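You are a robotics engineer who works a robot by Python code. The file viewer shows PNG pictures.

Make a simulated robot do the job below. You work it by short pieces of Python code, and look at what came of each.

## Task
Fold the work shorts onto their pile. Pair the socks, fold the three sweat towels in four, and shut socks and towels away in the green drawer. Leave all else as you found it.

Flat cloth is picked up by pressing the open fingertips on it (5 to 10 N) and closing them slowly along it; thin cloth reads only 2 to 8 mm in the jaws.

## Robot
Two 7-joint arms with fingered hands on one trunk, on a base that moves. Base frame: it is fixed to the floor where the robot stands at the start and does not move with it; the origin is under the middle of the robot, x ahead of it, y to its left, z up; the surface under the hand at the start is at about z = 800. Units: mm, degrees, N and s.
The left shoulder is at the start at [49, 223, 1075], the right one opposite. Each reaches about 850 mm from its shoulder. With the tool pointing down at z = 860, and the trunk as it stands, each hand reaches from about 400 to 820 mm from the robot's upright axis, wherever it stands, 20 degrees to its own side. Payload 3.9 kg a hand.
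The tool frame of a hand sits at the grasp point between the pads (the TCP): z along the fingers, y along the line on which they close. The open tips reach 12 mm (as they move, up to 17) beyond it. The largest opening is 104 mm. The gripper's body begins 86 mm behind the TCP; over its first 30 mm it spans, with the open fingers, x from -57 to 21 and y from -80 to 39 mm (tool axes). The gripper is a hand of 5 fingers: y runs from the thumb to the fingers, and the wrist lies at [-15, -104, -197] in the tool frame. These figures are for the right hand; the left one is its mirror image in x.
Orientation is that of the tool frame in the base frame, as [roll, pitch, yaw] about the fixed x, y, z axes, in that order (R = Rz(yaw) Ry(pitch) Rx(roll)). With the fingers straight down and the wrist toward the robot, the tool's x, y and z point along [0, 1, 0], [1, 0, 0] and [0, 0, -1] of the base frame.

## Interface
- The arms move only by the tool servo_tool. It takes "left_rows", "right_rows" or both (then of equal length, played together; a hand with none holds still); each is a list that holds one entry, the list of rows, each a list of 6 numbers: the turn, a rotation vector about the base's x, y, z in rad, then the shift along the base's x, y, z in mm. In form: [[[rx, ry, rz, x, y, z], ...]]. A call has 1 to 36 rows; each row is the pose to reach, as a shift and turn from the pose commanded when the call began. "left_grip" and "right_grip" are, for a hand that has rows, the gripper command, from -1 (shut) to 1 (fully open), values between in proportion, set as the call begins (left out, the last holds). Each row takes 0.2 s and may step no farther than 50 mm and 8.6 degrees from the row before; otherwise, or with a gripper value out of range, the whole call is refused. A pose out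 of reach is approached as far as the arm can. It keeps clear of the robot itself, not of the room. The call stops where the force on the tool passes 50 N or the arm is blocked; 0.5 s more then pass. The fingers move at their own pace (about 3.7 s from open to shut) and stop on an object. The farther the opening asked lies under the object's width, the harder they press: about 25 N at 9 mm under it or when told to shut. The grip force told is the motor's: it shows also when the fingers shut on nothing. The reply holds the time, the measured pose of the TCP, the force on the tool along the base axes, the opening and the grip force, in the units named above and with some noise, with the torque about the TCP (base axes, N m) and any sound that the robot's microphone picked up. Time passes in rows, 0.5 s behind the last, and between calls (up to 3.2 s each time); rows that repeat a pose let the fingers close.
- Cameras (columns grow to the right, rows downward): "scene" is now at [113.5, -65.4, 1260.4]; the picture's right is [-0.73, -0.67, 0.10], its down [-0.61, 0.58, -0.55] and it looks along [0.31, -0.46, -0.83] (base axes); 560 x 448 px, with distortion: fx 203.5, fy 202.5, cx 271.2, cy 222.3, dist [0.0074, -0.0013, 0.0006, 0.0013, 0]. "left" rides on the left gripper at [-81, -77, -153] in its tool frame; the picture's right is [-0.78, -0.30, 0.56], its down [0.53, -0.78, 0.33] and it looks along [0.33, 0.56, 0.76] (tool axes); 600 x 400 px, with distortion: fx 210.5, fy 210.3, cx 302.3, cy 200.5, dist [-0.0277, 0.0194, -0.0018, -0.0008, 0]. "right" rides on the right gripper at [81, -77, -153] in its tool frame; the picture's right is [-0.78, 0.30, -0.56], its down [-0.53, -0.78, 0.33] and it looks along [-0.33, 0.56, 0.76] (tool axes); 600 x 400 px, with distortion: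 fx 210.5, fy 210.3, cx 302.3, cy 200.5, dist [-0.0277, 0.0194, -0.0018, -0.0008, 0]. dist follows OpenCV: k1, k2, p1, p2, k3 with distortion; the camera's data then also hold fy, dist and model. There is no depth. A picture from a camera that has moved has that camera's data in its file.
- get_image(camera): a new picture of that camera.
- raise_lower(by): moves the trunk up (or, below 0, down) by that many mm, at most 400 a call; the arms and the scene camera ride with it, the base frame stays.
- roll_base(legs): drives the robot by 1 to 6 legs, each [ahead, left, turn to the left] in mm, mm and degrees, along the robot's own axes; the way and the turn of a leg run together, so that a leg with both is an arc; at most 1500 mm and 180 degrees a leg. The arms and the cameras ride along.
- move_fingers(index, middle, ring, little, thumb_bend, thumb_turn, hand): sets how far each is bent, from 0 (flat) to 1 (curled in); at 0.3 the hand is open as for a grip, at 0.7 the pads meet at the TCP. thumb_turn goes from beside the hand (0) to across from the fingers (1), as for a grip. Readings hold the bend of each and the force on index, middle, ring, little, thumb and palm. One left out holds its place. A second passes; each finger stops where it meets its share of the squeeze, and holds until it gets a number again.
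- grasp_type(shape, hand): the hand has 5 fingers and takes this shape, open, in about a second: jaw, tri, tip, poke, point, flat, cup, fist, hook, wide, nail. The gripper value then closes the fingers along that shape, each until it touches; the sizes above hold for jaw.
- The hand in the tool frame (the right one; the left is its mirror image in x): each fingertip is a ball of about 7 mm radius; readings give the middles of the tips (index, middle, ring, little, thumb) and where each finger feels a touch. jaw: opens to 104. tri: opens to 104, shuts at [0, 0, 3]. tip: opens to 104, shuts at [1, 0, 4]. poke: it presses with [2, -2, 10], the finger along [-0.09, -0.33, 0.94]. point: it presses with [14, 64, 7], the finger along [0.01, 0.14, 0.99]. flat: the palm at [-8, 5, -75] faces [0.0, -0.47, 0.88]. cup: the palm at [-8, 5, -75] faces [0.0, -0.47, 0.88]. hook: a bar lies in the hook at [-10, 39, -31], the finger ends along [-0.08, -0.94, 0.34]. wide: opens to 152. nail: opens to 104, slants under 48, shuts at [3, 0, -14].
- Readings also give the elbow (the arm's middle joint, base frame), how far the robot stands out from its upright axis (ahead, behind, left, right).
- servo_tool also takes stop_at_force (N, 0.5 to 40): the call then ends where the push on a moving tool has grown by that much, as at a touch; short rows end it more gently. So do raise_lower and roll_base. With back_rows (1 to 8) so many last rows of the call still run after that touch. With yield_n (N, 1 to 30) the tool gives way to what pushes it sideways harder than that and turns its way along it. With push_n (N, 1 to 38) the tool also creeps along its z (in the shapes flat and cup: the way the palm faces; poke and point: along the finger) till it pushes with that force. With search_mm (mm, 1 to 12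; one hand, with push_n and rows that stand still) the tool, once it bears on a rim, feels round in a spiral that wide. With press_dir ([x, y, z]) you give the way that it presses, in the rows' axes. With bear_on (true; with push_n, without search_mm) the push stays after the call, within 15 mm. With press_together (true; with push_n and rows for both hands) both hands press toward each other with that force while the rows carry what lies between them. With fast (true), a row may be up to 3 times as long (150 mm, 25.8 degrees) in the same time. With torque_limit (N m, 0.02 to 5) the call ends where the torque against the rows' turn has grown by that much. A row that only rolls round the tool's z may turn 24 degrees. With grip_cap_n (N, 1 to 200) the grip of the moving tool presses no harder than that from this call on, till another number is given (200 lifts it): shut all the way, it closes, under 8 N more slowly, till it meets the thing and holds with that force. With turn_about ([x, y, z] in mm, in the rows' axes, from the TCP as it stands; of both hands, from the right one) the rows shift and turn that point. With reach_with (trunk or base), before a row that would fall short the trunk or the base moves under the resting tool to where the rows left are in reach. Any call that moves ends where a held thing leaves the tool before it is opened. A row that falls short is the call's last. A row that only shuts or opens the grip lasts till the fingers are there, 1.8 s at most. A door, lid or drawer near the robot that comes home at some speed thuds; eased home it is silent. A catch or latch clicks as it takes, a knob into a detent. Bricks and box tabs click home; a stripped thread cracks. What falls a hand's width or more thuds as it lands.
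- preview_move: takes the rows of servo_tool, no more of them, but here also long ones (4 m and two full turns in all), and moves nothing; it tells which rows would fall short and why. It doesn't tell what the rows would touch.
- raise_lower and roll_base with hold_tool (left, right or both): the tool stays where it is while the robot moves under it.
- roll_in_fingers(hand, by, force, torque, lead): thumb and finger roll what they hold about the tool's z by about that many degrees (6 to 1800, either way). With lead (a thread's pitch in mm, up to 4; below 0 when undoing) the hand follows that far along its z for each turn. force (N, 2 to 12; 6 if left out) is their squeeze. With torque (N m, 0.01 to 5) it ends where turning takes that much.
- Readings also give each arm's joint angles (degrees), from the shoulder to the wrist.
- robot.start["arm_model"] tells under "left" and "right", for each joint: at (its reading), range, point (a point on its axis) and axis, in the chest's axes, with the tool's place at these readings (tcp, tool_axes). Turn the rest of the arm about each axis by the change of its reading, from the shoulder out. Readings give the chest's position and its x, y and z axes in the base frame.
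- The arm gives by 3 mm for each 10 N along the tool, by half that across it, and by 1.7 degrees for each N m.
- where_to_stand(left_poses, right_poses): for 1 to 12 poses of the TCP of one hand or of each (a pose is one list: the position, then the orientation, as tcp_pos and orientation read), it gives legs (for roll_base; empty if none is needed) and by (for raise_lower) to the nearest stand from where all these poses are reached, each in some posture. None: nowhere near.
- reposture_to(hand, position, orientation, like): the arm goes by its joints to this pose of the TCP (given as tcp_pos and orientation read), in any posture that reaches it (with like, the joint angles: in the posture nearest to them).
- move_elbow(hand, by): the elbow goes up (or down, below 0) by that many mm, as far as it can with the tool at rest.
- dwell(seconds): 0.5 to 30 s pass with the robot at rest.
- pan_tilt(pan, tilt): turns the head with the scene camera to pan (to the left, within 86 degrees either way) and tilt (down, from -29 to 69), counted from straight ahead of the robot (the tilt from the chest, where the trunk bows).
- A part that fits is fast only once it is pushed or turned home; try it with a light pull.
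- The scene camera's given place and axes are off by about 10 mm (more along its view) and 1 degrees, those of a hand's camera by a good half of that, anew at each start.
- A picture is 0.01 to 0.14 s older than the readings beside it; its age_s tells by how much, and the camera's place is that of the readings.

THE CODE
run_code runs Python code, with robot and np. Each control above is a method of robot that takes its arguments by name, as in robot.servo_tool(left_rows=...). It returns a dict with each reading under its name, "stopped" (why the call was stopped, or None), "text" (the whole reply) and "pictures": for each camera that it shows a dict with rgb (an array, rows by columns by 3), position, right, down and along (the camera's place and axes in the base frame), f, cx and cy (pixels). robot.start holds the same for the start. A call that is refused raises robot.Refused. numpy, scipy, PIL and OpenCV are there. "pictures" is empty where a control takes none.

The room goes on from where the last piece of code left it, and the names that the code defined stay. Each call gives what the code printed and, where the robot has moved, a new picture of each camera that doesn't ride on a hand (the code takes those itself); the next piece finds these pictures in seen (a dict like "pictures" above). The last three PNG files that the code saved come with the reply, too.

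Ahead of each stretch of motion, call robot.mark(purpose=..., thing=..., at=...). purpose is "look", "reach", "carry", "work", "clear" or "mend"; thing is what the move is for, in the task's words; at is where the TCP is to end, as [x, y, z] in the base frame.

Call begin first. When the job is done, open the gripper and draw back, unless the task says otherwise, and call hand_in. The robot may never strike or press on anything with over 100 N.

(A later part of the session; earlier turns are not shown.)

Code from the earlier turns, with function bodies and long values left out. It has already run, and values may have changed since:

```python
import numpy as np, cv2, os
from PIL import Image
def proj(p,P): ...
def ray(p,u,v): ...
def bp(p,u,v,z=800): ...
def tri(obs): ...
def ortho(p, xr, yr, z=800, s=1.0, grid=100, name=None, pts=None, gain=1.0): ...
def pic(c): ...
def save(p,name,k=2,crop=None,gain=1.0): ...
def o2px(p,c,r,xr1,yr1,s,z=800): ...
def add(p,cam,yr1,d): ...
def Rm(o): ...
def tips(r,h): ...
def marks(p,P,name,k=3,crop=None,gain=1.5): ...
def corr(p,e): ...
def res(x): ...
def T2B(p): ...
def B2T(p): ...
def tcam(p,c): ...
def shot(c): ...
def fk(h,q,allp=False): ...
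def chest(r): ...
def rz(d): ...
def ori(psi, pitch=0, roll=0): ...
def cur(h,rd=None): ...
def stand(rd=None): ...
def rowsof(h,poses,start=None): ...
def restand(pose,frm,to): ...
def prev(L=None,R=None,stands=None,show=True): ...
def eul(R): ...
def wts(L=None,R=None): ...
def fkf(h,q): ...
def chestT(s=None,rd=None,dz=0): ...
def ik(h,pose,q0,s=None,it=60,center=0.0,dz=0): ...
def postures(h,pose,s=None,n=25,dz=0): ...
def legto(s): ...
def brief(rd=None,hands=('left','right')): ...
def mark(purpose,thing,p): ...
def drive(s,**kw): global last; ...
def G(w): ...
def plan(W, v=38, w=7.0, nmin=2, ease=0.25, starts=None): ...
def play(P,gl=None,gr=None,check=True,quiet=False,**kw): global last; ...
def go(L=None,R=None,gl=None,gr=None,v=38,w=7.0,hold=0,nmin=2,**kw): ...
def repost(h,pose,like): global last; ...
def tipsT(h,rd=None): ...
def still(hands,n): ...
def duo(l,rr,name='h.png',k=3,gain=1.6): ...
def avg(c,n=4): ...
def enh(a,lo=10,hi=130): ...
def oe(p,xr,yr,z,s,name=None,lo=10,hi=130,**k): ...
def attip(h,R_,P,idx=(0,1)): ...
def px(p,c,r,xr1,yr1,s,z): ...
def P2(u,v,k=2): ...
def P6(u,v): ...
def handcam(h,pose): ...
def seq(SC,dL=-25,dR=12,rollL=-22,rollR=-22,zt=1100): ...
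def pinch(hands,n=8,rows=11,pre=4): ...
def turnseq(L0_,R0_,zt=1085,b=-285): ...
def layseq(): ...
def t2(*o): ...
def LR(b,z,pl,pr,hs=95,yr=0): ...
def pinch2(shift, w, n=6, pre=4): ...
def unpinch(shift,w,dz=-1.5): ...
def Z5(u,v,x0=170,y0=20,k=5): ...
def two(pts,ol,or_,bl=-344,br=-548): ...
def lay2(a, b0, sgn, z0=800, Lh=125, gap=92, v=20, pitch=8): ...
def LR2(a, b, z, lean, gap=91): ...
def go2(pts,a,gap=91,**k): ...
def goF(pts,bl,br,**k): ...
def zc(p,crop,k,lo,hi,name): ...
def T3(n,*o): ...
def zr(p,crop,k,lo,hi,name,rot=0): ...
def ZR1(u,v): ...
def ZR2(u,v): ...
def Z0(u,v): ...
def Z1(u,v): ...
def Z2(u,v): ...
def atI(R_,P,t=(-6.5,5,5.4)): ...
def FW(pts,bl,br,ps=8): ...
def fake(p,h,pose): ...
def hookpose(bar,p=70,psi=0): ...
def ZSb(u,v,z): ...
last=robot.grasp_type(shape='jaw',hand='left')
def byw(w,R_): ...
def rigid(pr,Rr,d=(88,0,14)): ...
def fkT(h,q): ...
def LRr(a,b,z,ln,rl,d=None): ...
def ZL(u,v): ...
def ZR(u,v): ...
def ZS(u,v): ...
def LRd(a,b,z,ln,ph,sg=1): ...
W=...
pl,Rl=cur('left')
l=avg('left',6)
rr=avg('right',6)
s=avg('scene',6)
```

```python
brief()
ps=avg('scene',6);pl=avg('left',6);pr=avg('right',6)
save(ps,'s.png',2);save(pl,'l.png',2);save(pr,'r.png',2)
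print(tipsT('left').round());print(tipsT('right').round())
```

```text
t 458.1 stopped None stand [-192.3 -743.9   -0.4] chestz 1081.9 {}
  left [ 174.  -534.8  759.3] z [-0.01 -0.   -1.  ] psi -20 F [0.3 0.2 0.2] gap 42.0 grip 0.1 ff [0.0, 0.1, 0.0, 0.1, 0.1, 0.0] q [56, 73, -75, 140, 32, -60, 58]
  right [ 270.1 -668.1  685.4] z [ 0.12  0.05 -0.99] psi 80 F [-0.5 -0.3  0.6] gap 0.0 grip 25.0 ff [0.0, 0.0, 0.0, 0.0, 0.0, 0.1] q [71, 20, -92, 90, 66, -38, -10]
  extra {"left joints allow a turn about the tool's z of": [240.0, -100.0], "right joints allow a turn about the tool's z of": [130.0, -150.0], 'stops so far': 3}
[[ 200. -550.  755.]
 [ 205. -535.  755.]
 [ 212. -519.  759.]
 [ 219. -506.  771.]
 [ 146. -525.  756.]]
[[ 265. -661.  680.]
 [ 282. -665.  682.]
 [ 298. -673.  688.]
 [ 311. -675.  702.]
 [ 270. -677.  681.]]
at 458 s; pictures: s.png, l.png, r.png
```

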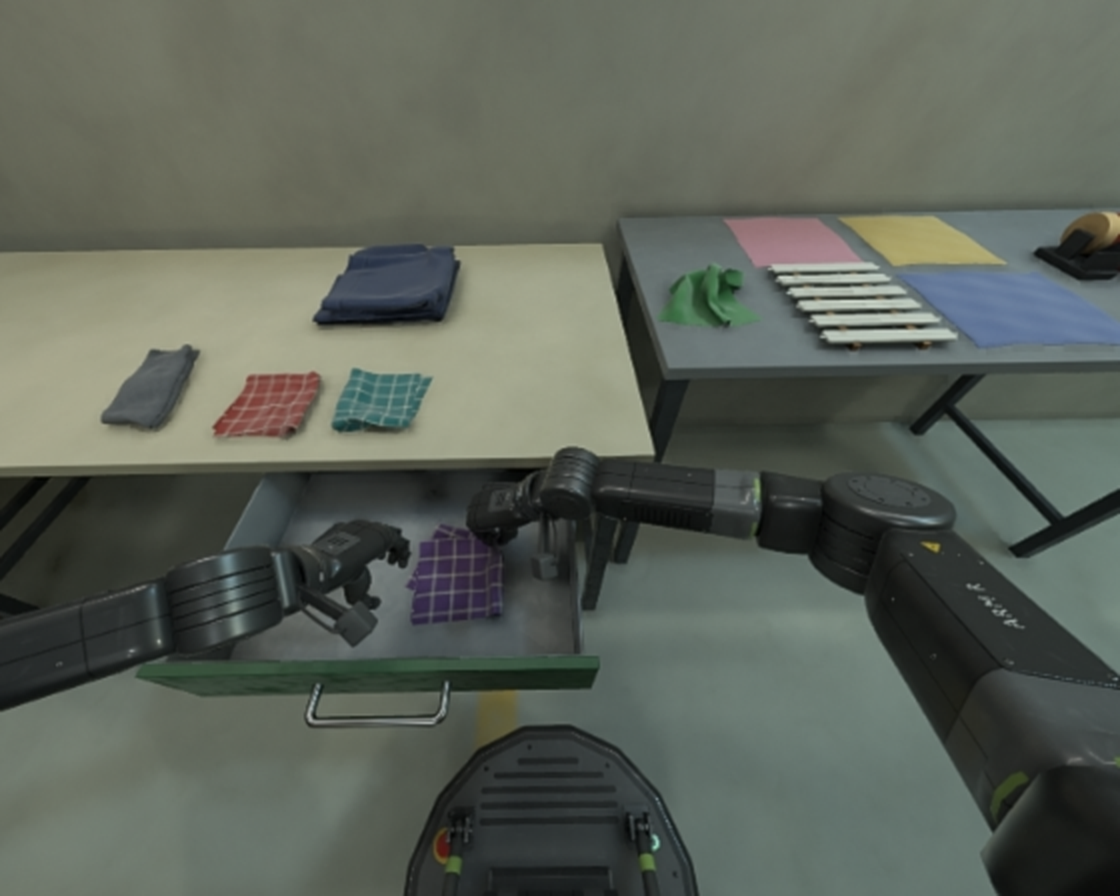

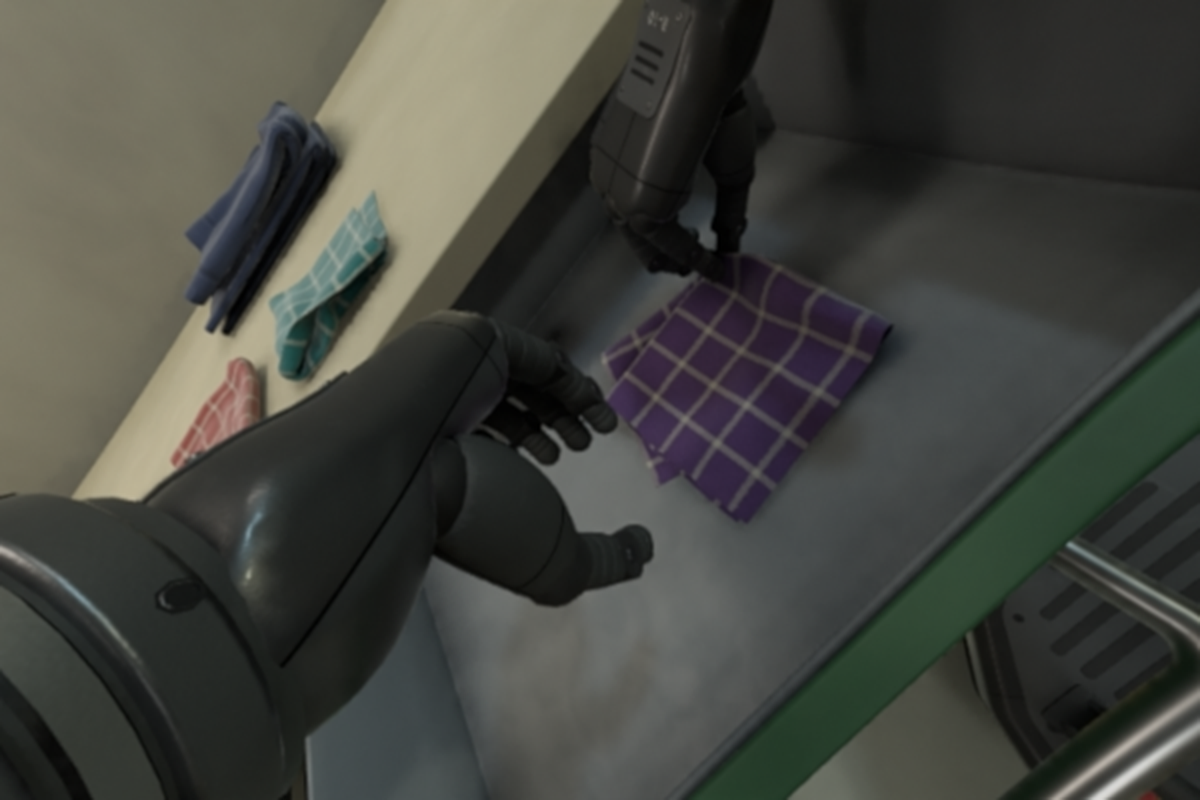

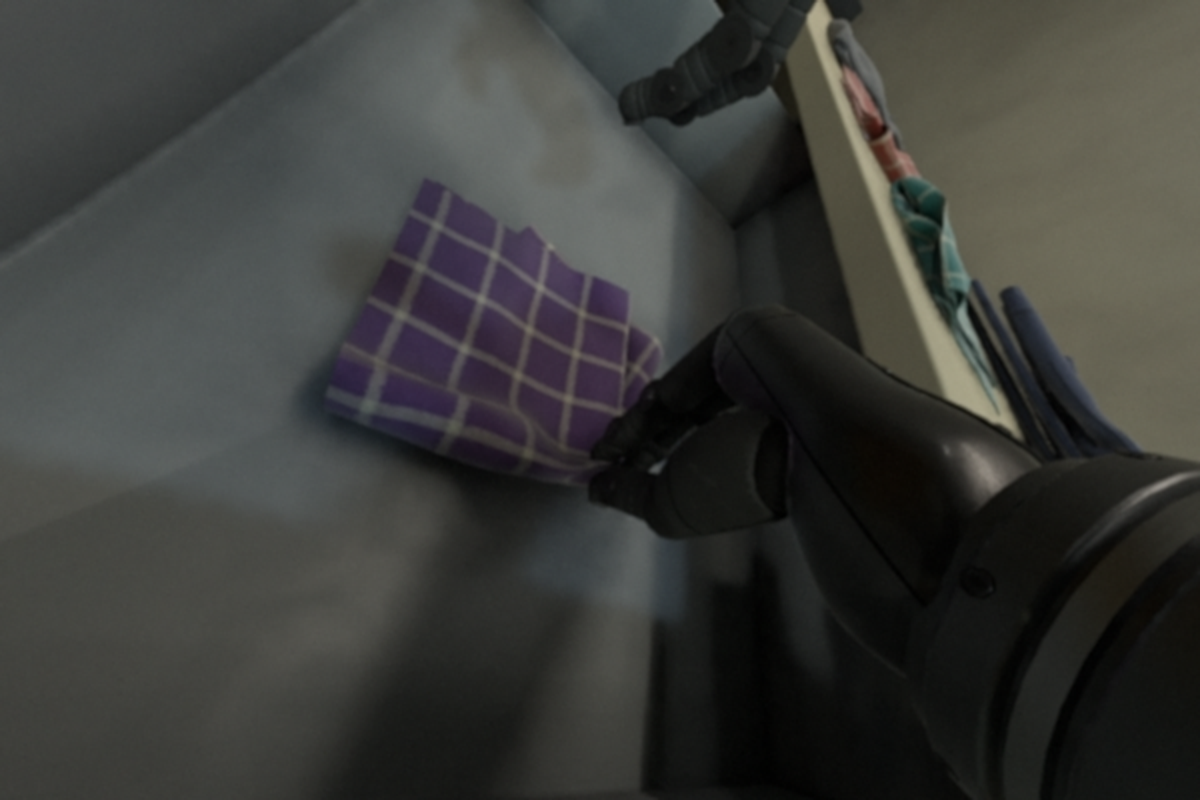

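```python
a=ortho(pl,(100,360),(-760,-480),z=666,s=3,grid=50,gain=2.2)
b=ortho(pr,(100,360),(-760,-480),z=666,s=3,grid=50,gain=2.4)
Image.fromarray(np.hstack([a,b])).save('o.png')
ortho(ps,(350,700),(-620,80),z=808,s=2,grid=50,gain=1.3,name='o2.png');
```

```text
at 458 s; pictures: o.png, o2.png
```

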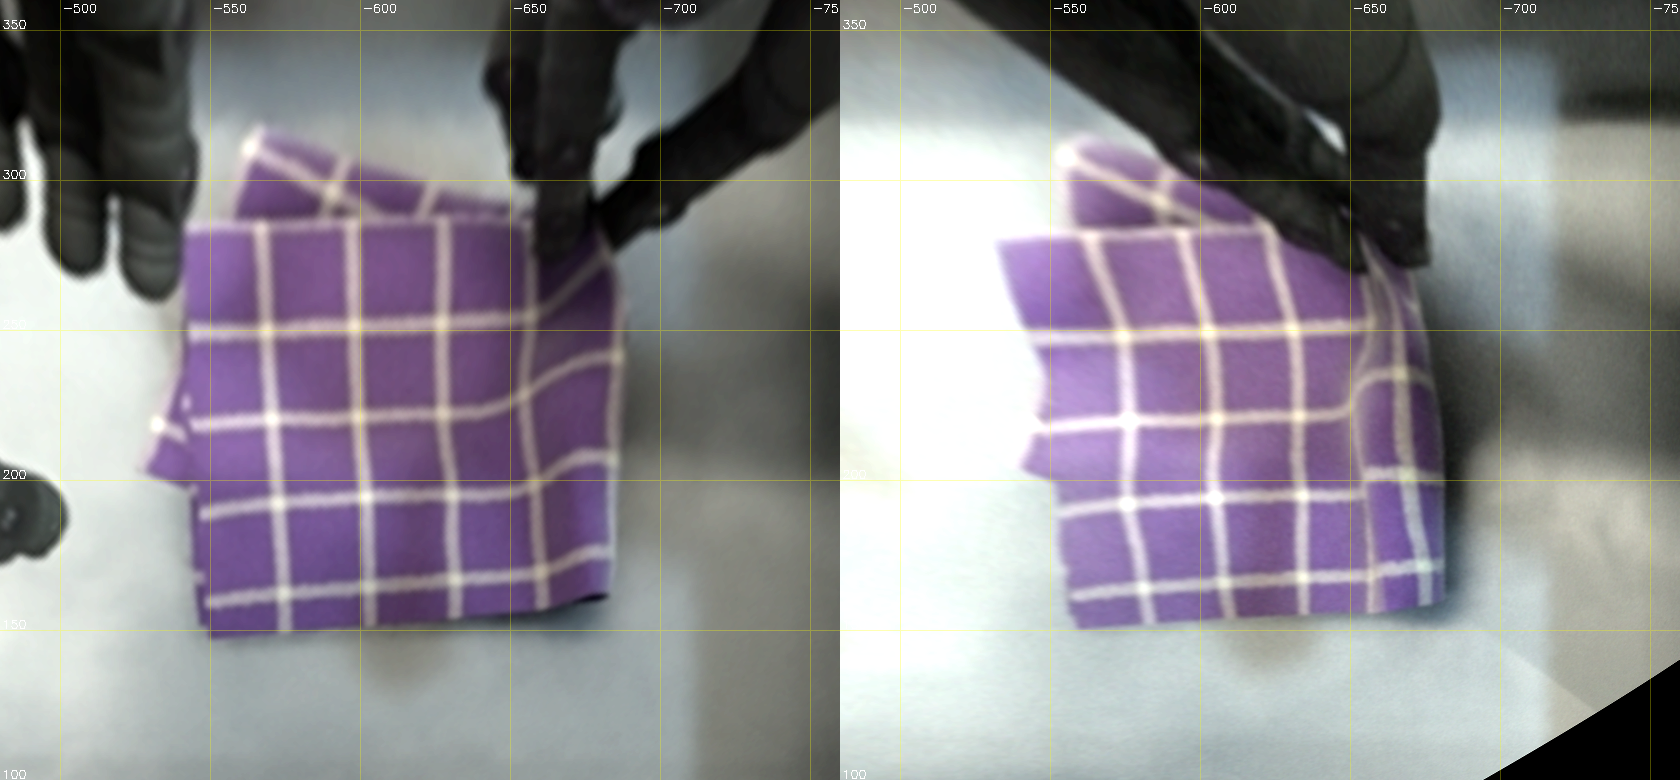

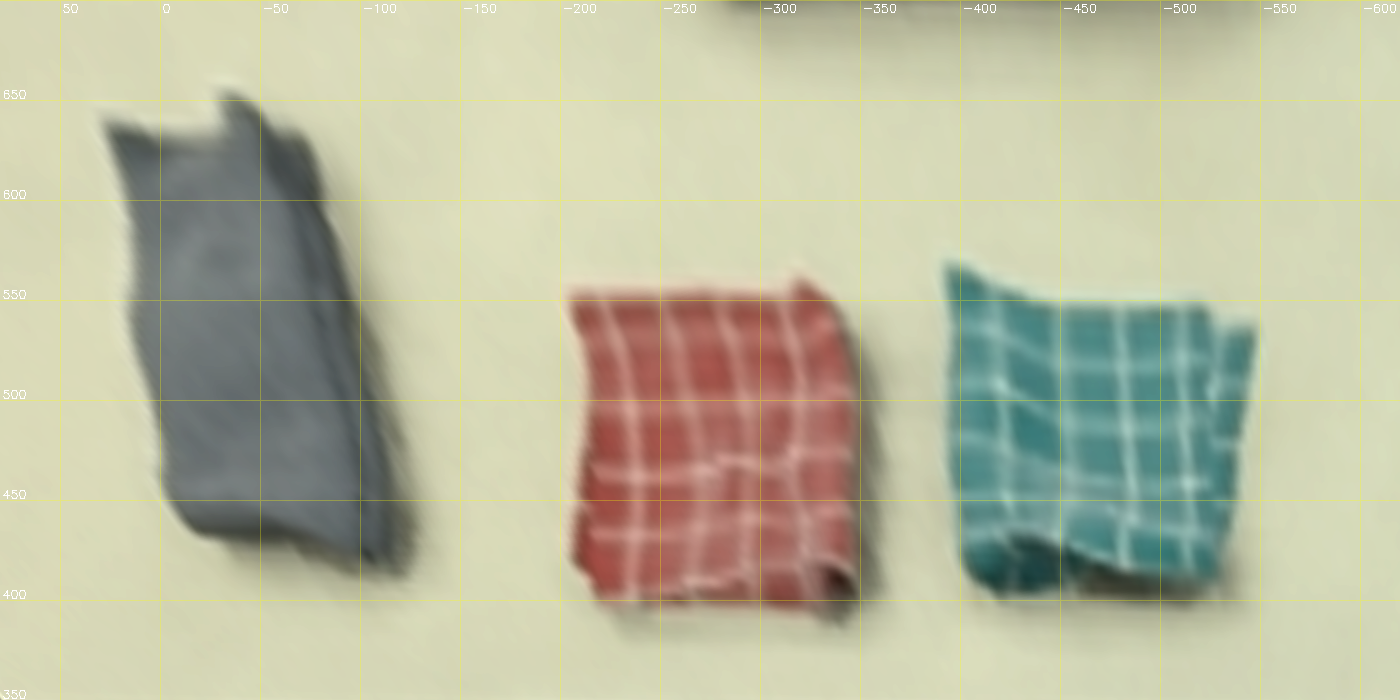

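```python
Rg=ori(26,0,7)
ft=np.array(last['left_fingertips']);print(ft)
ti,tt=ft[0],ft[4]
Pi=np.array([211,-534.5,677.])
p=Pi-Rg@ti
print(p, 'thumb',p+Rg@tt,'middle',p+Rg@ft[1],'ring',p+Rg@ft[2])
prev(L=[(p+[0,0,35],ori(15,0,5)),(p,Rg)])
```

```text
[[ -5.9  29.9   4.2]
 [ 10.6  29.3   4.1]
 [ 27.9  30.5   0.1]
 [ 42.3  32.2 -12.2]
 [  0.  -30.2   3.1]]
[ 181.78332762 -542.80398816  681.88772296] thumb [ 154.47413301 -555.70323693  678.81082989] middle [ 203.28685666 -520.0544158   679.11009878] ring [ 197.05181334 -504.53327609  685.18862303]
every row is in reach
left fingertips at the last pose, as now bent (base frame): [[100.0, -567.0, 678.0], [96.0, -550.0, 680.0], [93.0, -534.0, 686.0], [92.0, -522.0, 699.0], [42.0, -576.0, 679.0]]
at 458 s; pictures: scene
```

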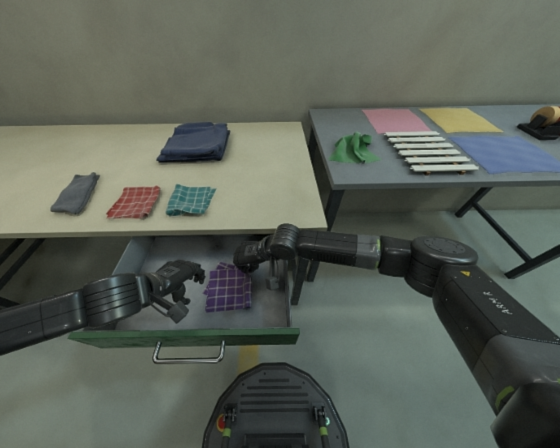

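```python
Rg=ori(29,0,7)
ti=np.array([-5.9,28,4.3]);tt=np.array([0,-28.3,3.2])
Pi=np.array([211.5,-534.5,676.])
p=Pi-Rg@ti
print(p,'thumb',p+Rg@tt)
mark('work','purple sweat towel',p)
go(L=[(p+[0,0,30],ori(20,0,5)),(p,Rg)],gl=G(38),v=25)
print(tipsT('left').round(1))
pl=avg('left',6);pr=avg('right',6)
T=tipsT('left')
a=ortho(pl,(100,360),(-760,-480),z=664,s=3,grid=50,gain=2.2,pts=T)
b=ortho(pr,(100,360),(-760,-480),z=664,s=3,grid=50,gain=2.4,pts=T)
Image.fromarray(np.hstack([a,b])).save('o.png')
```

```text
[ 184.425651   -543.41121098  680.98697758] thumb [ 159.48484632 -556.79023738  677.81082989]
t 460.8 stopped None stand [-192.4 -743.9   -0.4] chestz 1081.8 {}
  left [ 185.9 -543.7  681.7] z [-0.06  0.11 -0.99] psi 29 F [0.3 0.2 0. ] gap 37.4 grip 0.1 ff [0.0, 0.0, 0.1, 0.0, 0.0, 0.1] q [47, 44, -77, 126, 12, -107, 99]
  extra {"left joints allow a turn about the tool's z of": [280.0, -10.0], 'stops so far': 3}
[[ 211.2 -535.6  677.2]
 [ 204.2 -520.8  679.4]
 [ 196.4 -506.   685.5]
 [ 192.1 -494.5  698.8]
 [ 161.9 -556.3  678.3]]
at 461 s; pictures: scene, o.png
```

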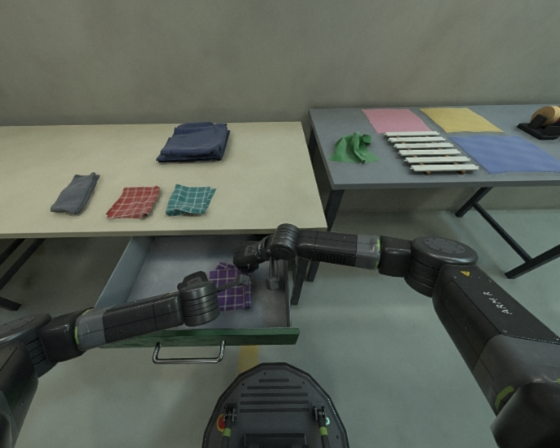

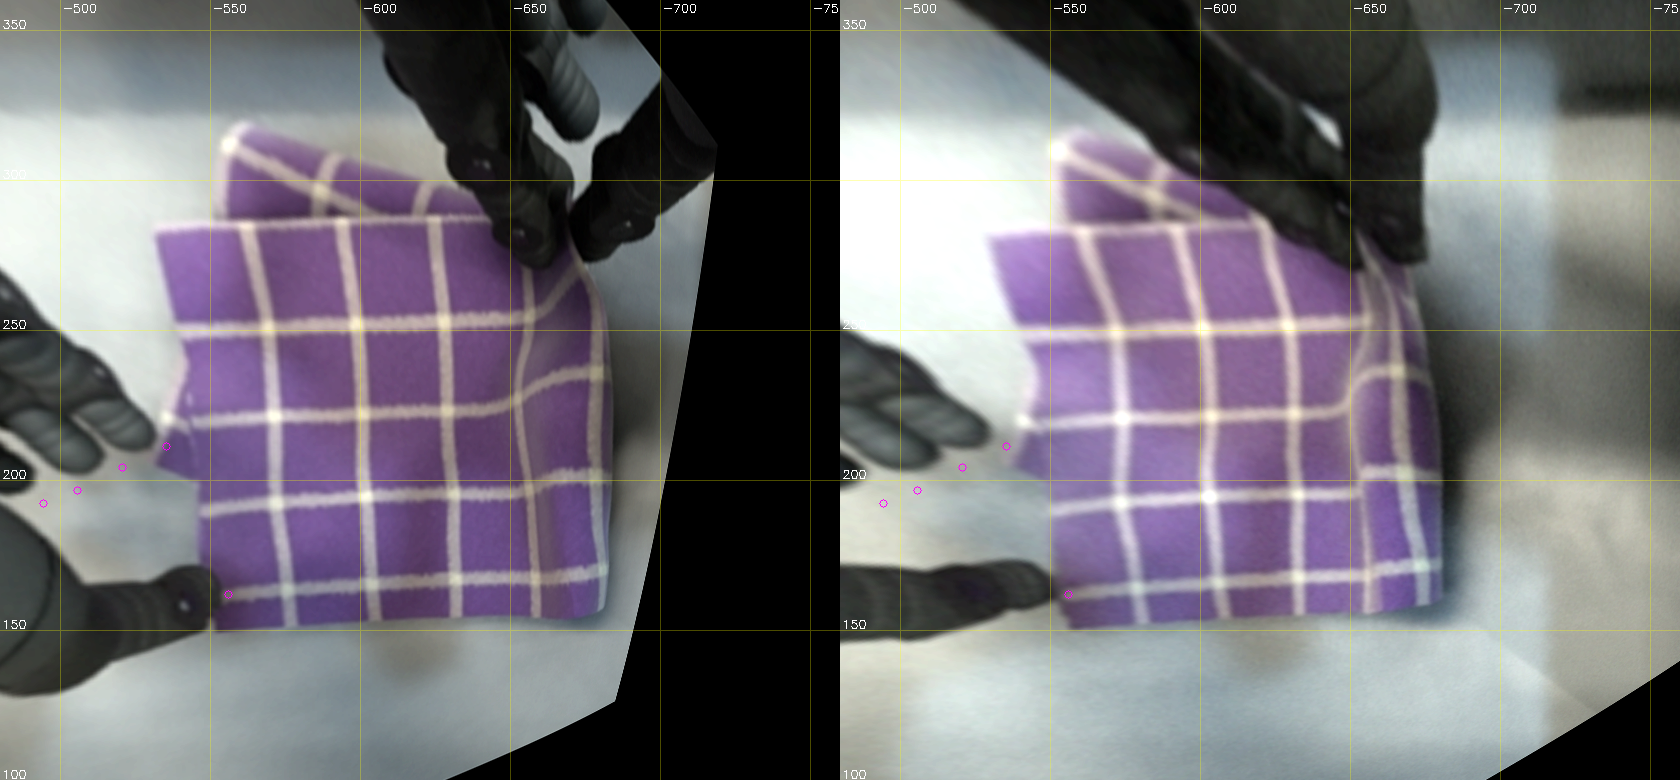

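```python
p,R_=cur('left')
P={'left':[(p+[0,-2.0,-2],R_),(p+[0,-2.5,-5],R_)]+[(p+[0,-2.5,-5],R_)]*6}
play(P,push_n=5,check=False)
print(tipsT('left').round(1))
pl=avg('left',4);T=tipsT('left')
ortho(pl,(100,360),(-760,-480),z=664,s=3,grid=50,gain=2.2,pts=T,name='o.png');
```

```text
t 462.5 stopped None stand [-192.4 -743.9   -0.4] chestz 1081.9 {}
  left [ 186.2 -545.   668.3] z [-0.06  0.11 -0.99] psi 29 F [-0.5 -0.   5.8] gap 37.7 grip 0.0 ff [0.0, 0.0, 0.0, 0.0, 0.0, 0.0] q [46, 44, -78, 124, 11, -105, 99]
  extra {'left_mean force': [0.15, 0.09, 3.1], 'right_mean force': [-0.48, -0.31, 0.6], "left joints allow a turn about the tool's z of": [280.0, -10.0], 'stops so far': 3}
[[ 210.6 -537.8  663.9]
 [ 204.4 -522.1  666. ]
 [ 196.6 -507.2  672.1]
 [ 192.3 -495.8  685.4]
 [ 162.2 -557.6  664.9]]
at 463 s; pictures: scene, o.png
```

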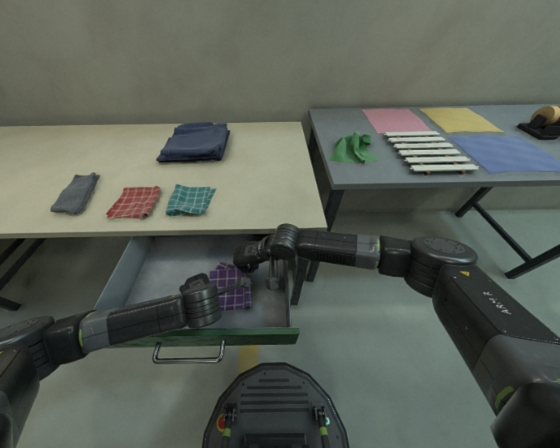

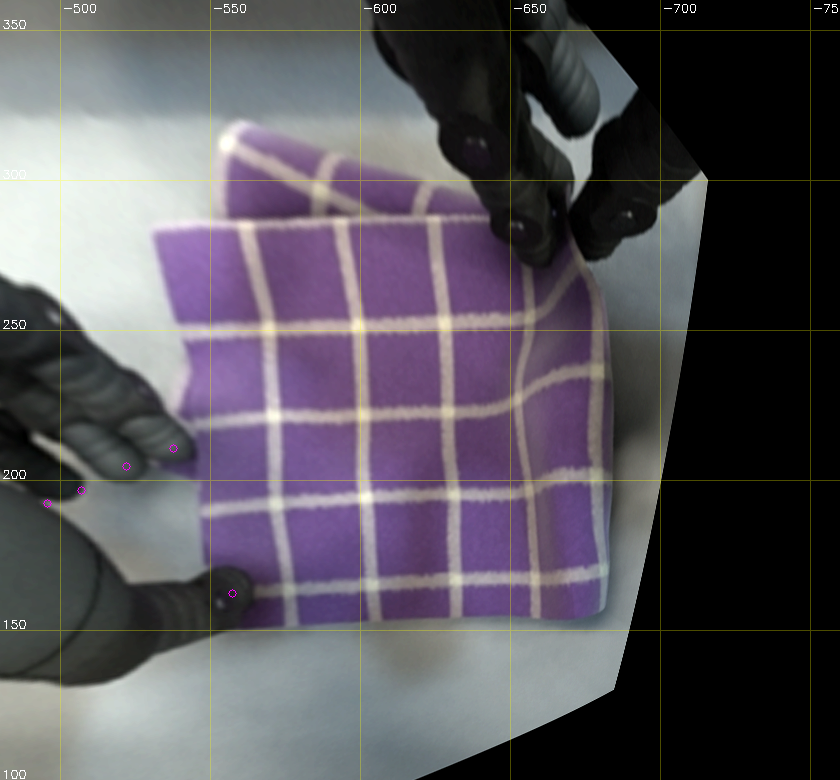

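```python
p,R_=cur('left');y=R_[:,1]*[1,1,0];y/=np.linalg.norm(y)
dw=30;k=dw/28/0.2;rows=int(np.ceil(k))+1
P={'left':[(p-y*dw/2*min(1,(i+1)/k),R_) for i in range(rows)]}
play(P,gl=G(8),push_n=5,check=False)
print(tipsT('left').round(1))
pl=avg('left',4);pr=avg('right',4);T=tipsT('left')
a=ortho(pl,(100,360),(-760,-480),z=662,s=3,grid=50,gain=2.2,pts=T)
b=ortho(pr,(100,360),(-760,-480),z=662,s=3,grid=50,gain=2.4,pts=T)
Image.fromarray(np.hstack([a,b])).save('o.png')
```

```text
t 464.5 stopped None stand [-192.3 -743.8   -0.4] chestz 1081.8 {}
  left [ 173.5 -552.   668. ] z [-0.05  0.11 -0.99] psi 29 F [1.1 0.9 6.8] gap 5.8 grip 1.9 ff [0.1, 0.0, 0.1, 0.1, 0.0, 0.1] q [44, 43, -78, 126, 9, -107, 100]
  extra {"left joints allow a turn about the tool's z of": [290.0, -10.0], 'stops so far': 3}
[[ 184.6 -552.3  663.7]
 [ 176.2 -538.8  666.5]
 [ 163.9 -524.9  670. ]
 [ 160.8 -514.   685. ]
 [ 169.4 -554.6  667. ]]
at 465 s; pictures: scene, o.png
```

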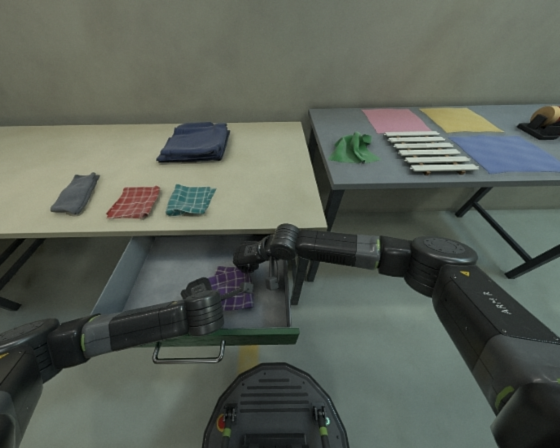

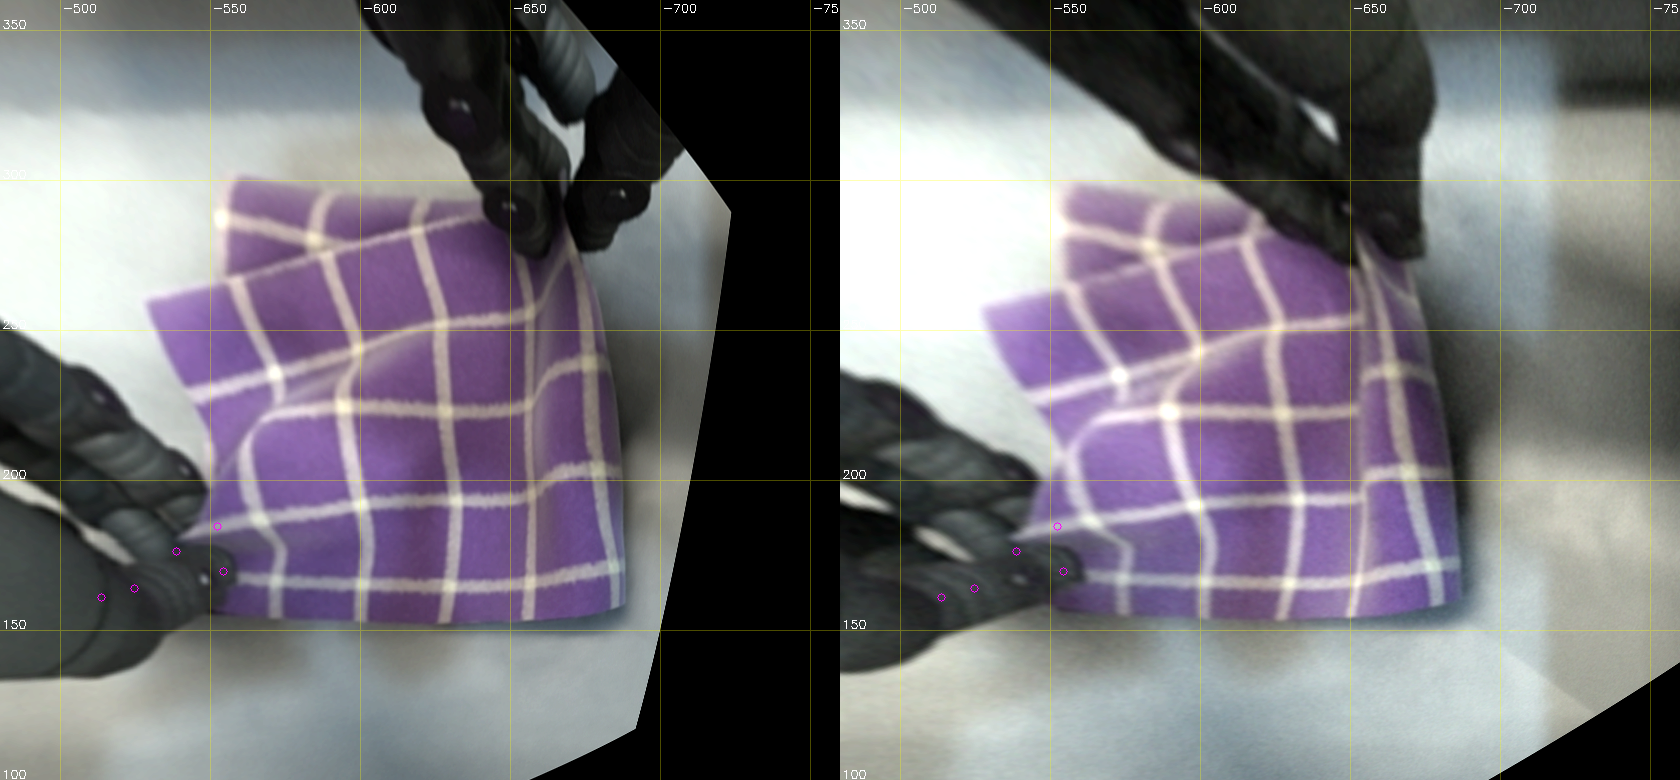

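```python
p,R_=cur('left');y=R_[:,1]*[1,1,0];y/=np.linalg.norm(y)
mark('clear','purple sweat towel',p+[10,12,45])
P={'left':[(p+[0,0,7],R_),(p+y*3+[0,1,11],R_),(p+y*6+[0,4,16],R_),(p+y*9+[0,8,28],R_),(p+y*11+[0,10,42],R_)]}
play(P,gl=G(36),check=False)
pl=avg('left',4);pr=avg('right',4);T=tipsT('left')
a=ortho(pl,(100,360),(-760,-480),z=662,s=3,grid=50,gain=2.2,pts=T)
b=ortho(pr,(100,360),(-760,-480),z=662,s=3,grid=50,gain=2.4,pts=T)
Image.fromarray(np.hstack([a,b])).save('o.png')
save(pl,'l.png',2,gain=1.8)
```

```text
t 466.2 stopped None stand [-192.4 -743.9   -0.4] chestz 1081.8 {}
  left [ 181.8 -536.5  707.1] z [-0.06  0.11 -0.99] psi 29 F [0.1 0.3 0. ] gap 34.8 grip 0.0 ff [0.0, 0.0, 0.0, 0.0, 0.0, 0.1] q [47, 46, -74, 131, 14, -110, 97]
  extra {"left joints allow a turn about the tool's z of": [280.0, -50.0], 'stops so far': 3}
at 466 s; pictures: scene, o.png, l.png
```

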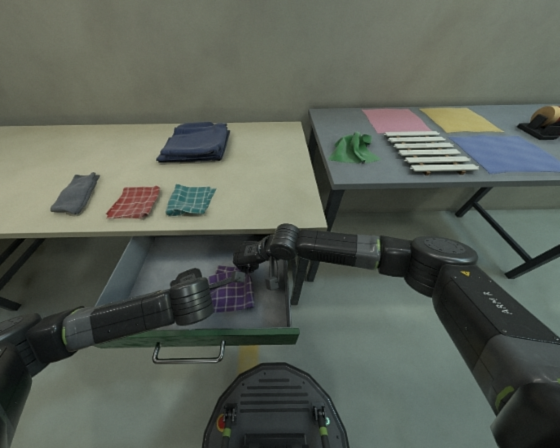

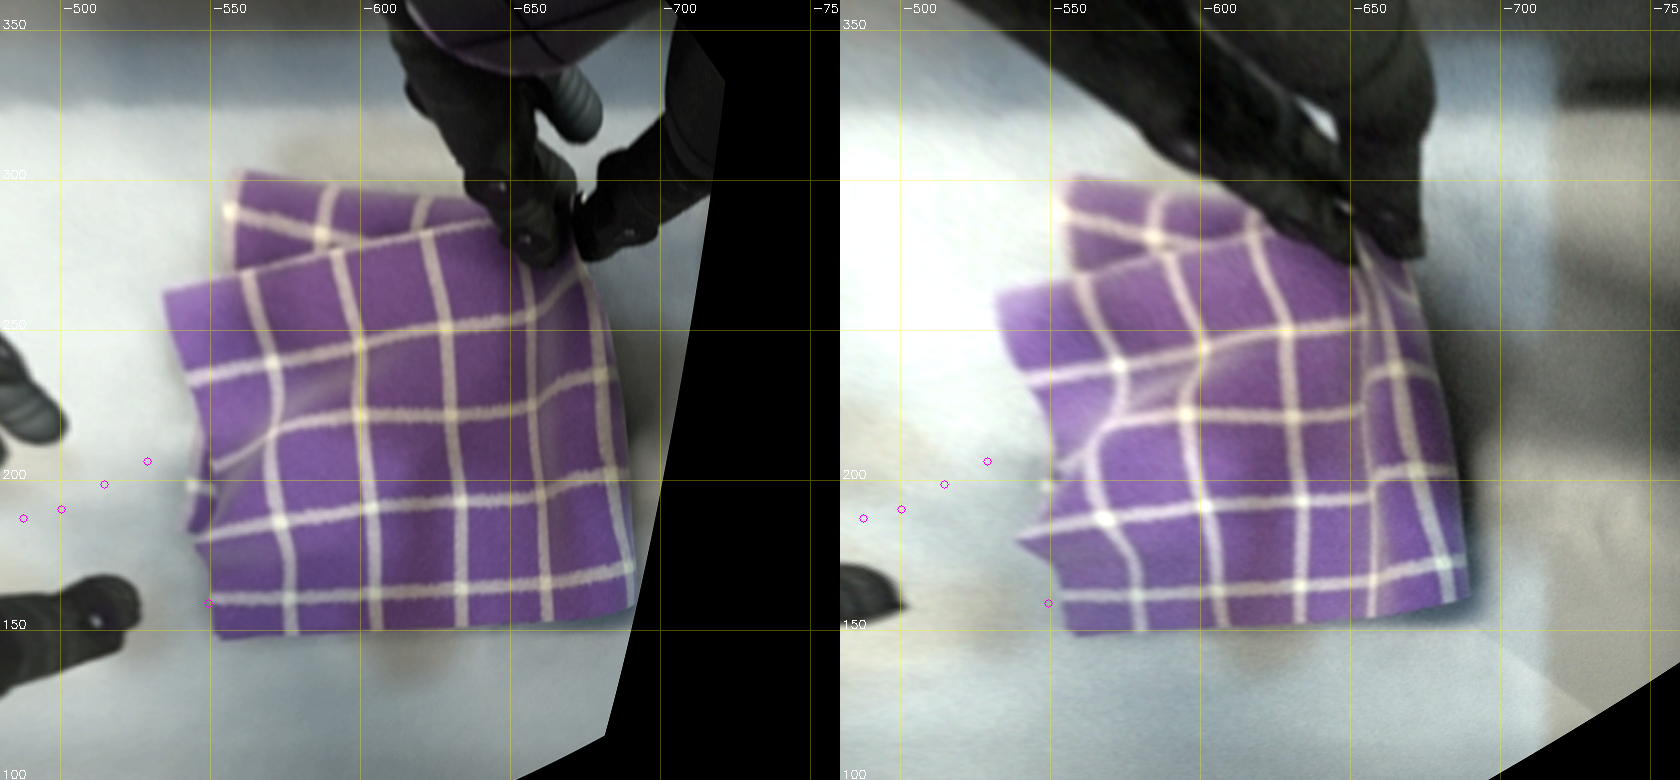

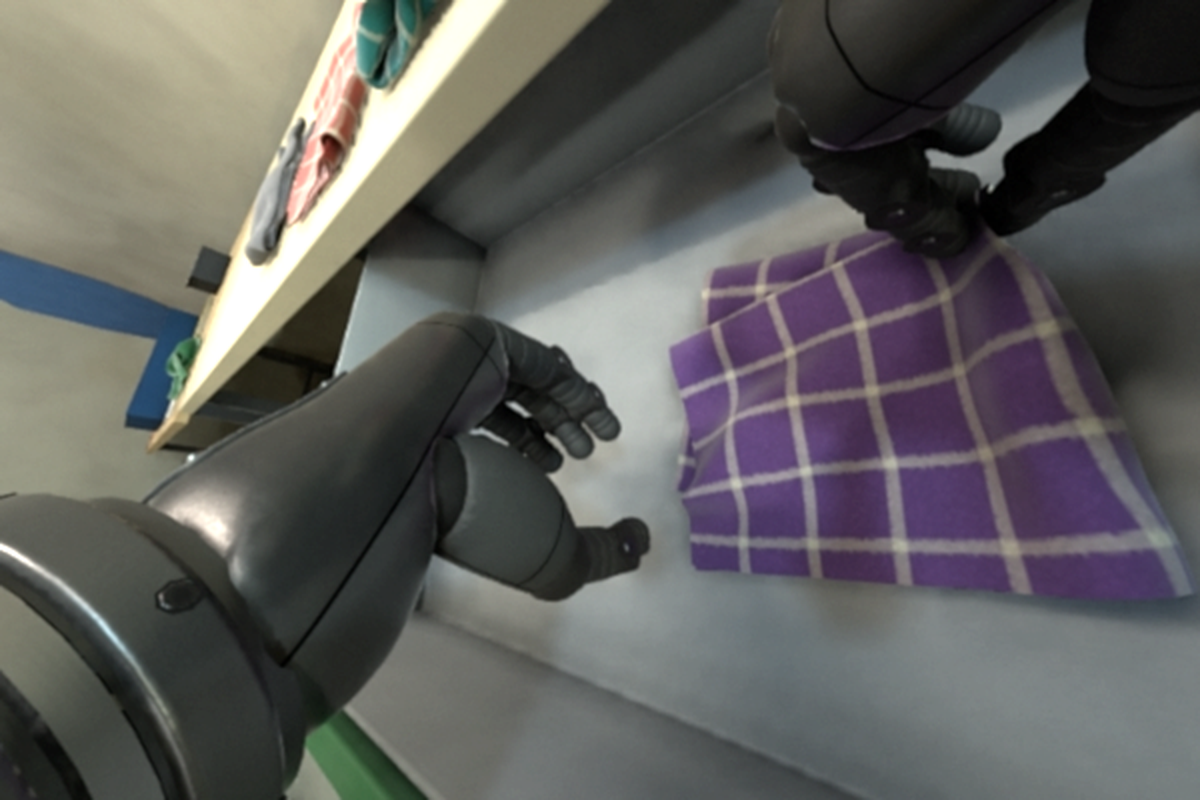

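```python
Rg=ori(-55,-6,8)
ti=np.array([-5.9,26,4.3])
Pi=np.array([246,-545,672.])
p=Pi-Rg@ti
print(p,'thumb',p+Rg@[0,-26.5,3.2],'mid',p+Rg@[10.6,26,4.1])
mark('work','purple sweat towel',p+[22,-4,-8])
go(L=[(p+[-18,0,34],ori(-25,-3,8)),(p+[0,0,18],Rg),(p,Rg)],v=25,w=8)
print(tipsT('left').round(1))
pl=avg('left',4);pr=avg('right',4);T=tipsT('left')
a=ortho(pl,(100,360),(-760,-480),z=662,s=3,grid=50,gain=2.2,pts=T)
b=ortho(pr,(100,360),(-760,-480),z=662,s=3,grid=50,gain=2.4,pts=T)
Image.fromarray(np.hstack([a,b])).save('o.png')
```

```text
[ 235.76898152 -521.24571703  679.76918924] thumb [ 220.82729542 -499.13032694  679.38769503] mid [ 259.51122357 -535.85764029  674.48074514]
t 469.2 stopped None stand [-192.3 -743.9   -0.4] chestz 1082.1 {}
  left [ 235.8 -521.8  679.7] z [ 0.06  0.16 -0.98] psi -55 F [0.6 0.5 0.1] gap 34.8 grip 0.1 ff [0.1, 0.0, 0.1, 0.0, 0.0, 0.0] q [63, 64, -85, 115, 54, -42, 3]
  extra {"left joints allow a turn about the tool's z of": [190.0, -100.0], 'stops so far': 3}
[[ 245.7 -544.6  672.3]
 [ 259.  -535.5  674.7]
 [ 272.5 -526.2  680.1]
 [ 285.3 -522.8  694.8]
 [ 220.  -500.3  679. ]]
at 469 s; pictures: scene, o.png
```

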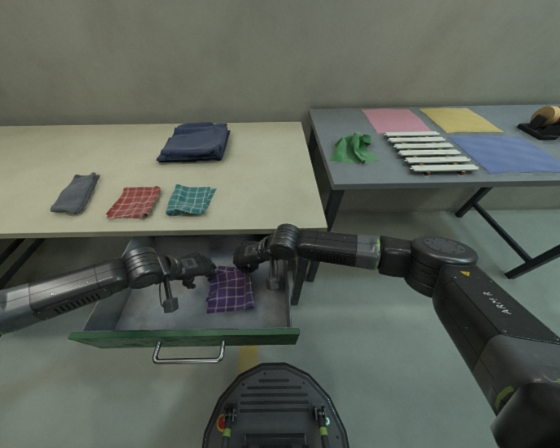

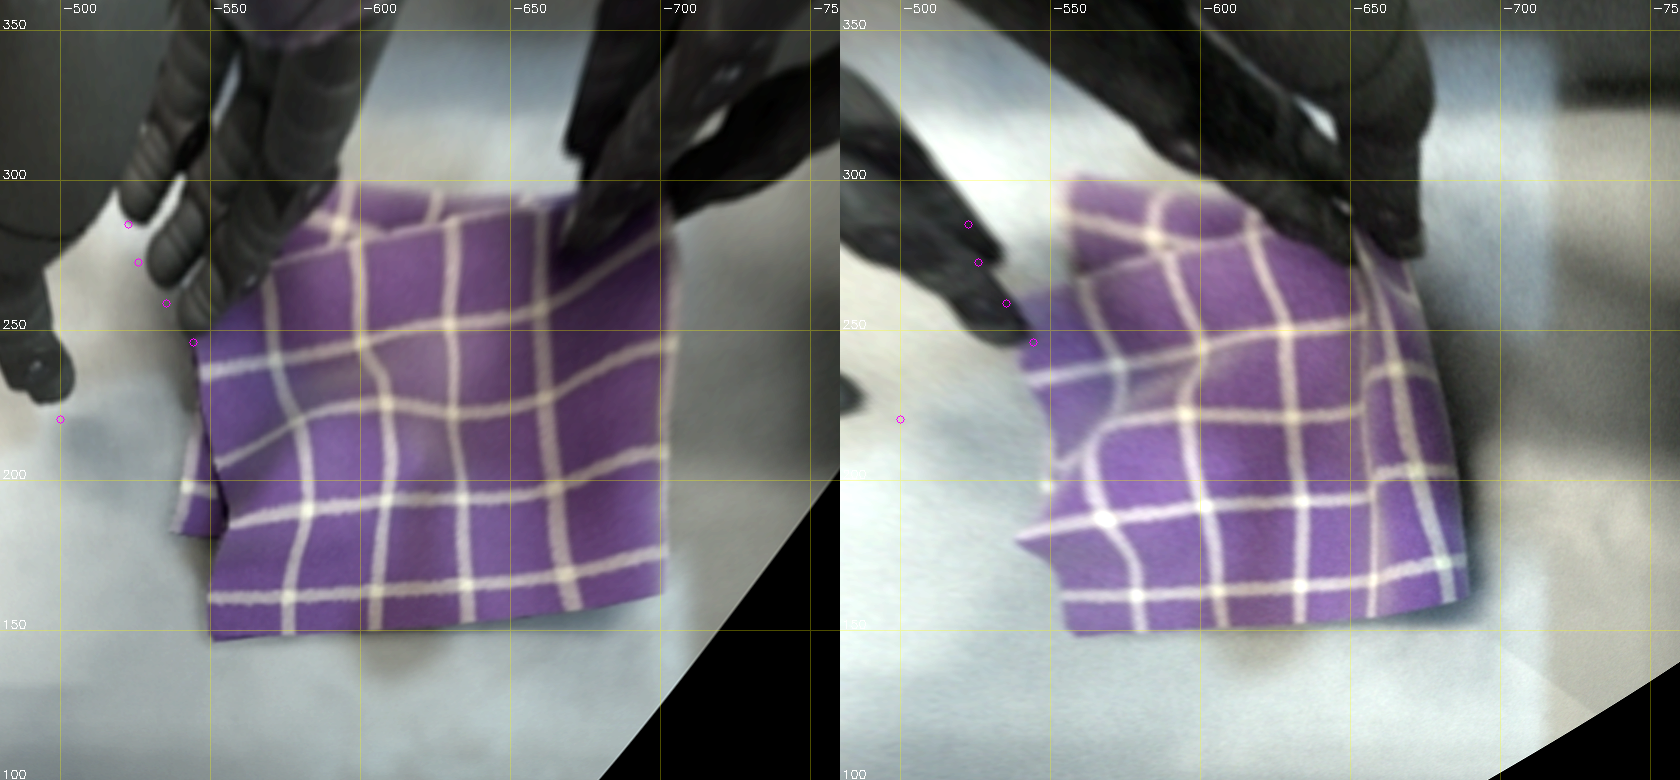

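```python
p,R_=cur('left')
d=np.array([1,-4.0,-7.2])
P={'left':[(p+[1,-4,-2],R_),(p+d,R_),(p+d,R_)]+[(p+d+np.array([23,-1,0])*t,R_) for t in (.25,.5,.75,1)]+[(p+d+[23,-1,0],R_),(p+d+[23,2,12],R_),(p+d+[18,12,40],R_)]}
play(P,check=False)
pl=avg('left',4);pr=avg('right',4);T=tipsT('left')
a=ortho(pl,(100,360),(-760,-480),z=662,s=3,grid=50,gain=2.2,pts=T)
b=ortho(pr,(100,360),(-760,-480),z=662,s=3,grid=50,gain=2.4,pts=T)
Image.fromarray(np.hstack([a,b])).save('o.png')
```

```text
t 471.7 stopped None stand [-192.4 -743.9   -0.4] chestz 1082.1 {}
  left [ 254.8 -513.6  712.8] z [ 0.06  0.16 -0.98] psi -55 F [ 0.8  0.7 -0.3] gap 34.3 grip 0.0 ff [0.1, 0.1, 0.0, 0.0, 0.0, 0.0] q [67, 65, -83, 114, 62, -45, -2]
  extra {"left joints allow a turn about the tool's z of": [190.0, -100.0], 'stops so far': 3}
at 472 s; pictures: scene, o.png
```

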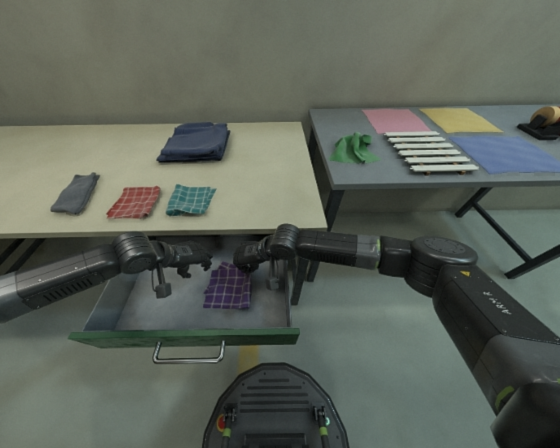

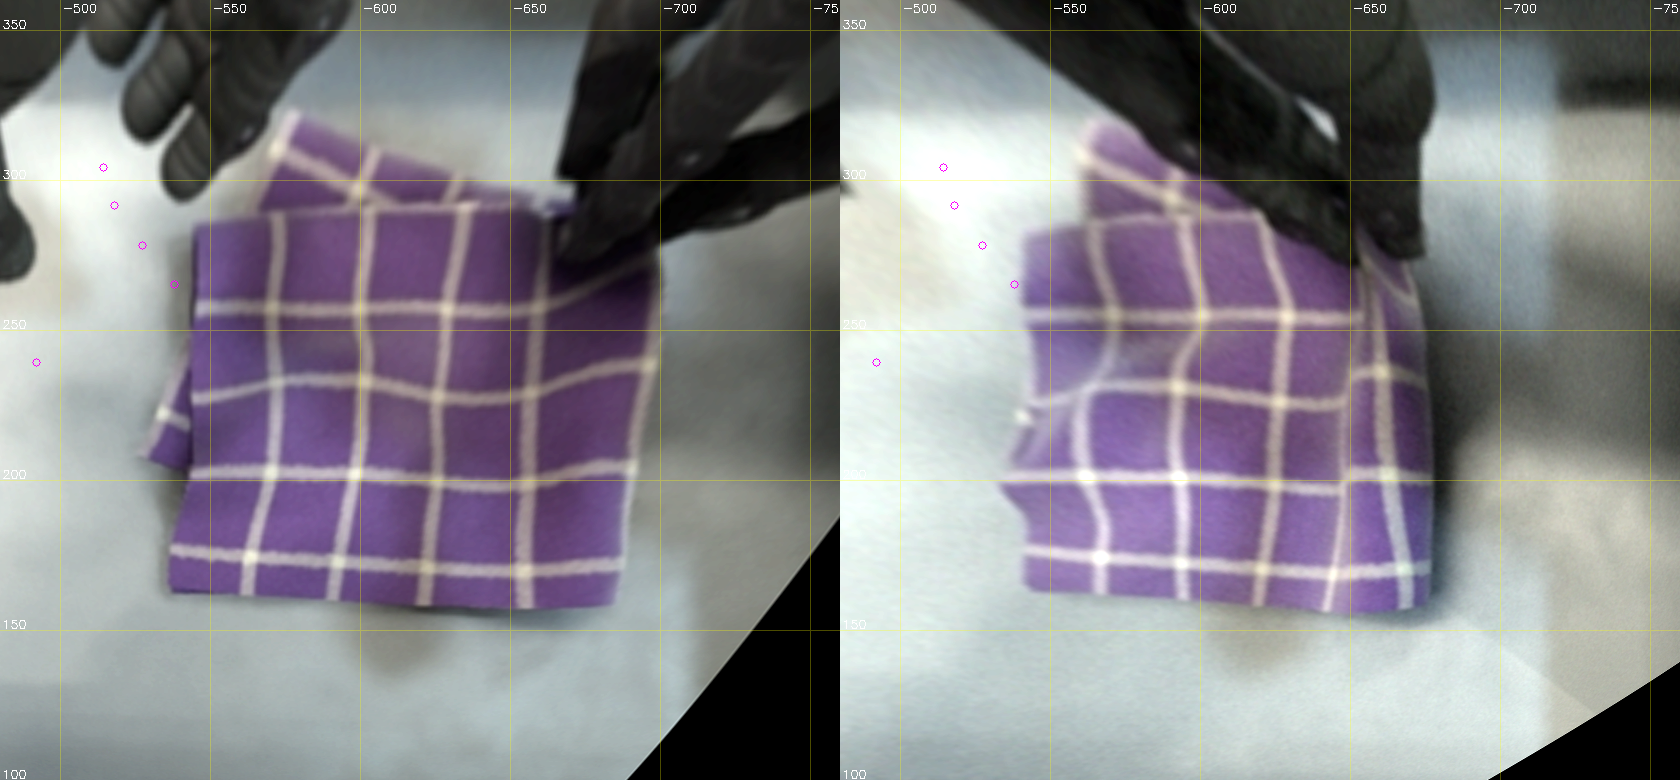

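```python
def tI(g): return np.array([-5.9,g/2+9,4.3])
def tT(g): return np.array([0,-g/2-9,3.2])
A0=np.array([170,-556,674.])
Rg=ori(-142.5,3,10);p=A0-Rg@tI(29)
print(p,'thumb',p+Rg@tT(29))
W=[(p+[25,10,32],ori(-110,0,10)),(p+[0,0,18],Rg),(p,Rg)]
prev(L=W+[(A0-[0,0,10]-ori(-90,3,10)@tI(9),ori(-90,3,10))],show=True)
mark('work','purple sweat towel',p)
go(L=W,gl=G(30),v=25,w=8)
print(tipsT('left').round(1))
pl=avg('left',4);pr=avg('right',4);T=tipsT('left')
a=ortho(pl,(100,360),(-760,-480),z=658,s=3,grid=50,gain=2.2,pts=T)
b=ortho(pr,(100,360),(-760,-480),z=658,s=3,grid=50,gain=2.4,pts=T)
Image.fromarray(np.hstack([a,b])).save('o.png')
```

```text
[ 191.91919167 -545.56343984  678.02209507] thumb [ 210.74486913 -531.81840142  673.64513415]
every row is in reach
left fingertips at the last pose, as now bent (base frame): [[52.0, -591.0, 665.0], [69.0, -593.0, 668.0], [85.0, -596.0, 673.0], [96.0, -601.0, 689.0], [69.0, -541.0, 664.0]]
t 475.0 stopped None stand [-192.3 -743.9   -0.4] chestz 1082.9 {}
  left [ 192.1 -544.7  677.8] z [ 0.06 -0.16 -0.98] psi -143 F [ 0.4 -0.1  0.3] gap 28.6 grip 0.1 ff [0.0, 0.1, 0.1, 0.0, 0.1, 0.1] q [67, 52, -84, 92, 112, -75, -115]
  extra {"left joints allow a turn about the tool's z of": [130.0, -80.0], 'stops so far': 3}
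[[ 171.  -554.   674.2]
 [ 182.2 -566.7  677. ]
 [ 190.8 -580.2  682.5]
 [ 196.9 -590.9  697.7]
 [ 210.4 -531.1  673.3]]
at 475 s; pictures: scene, o.png
```

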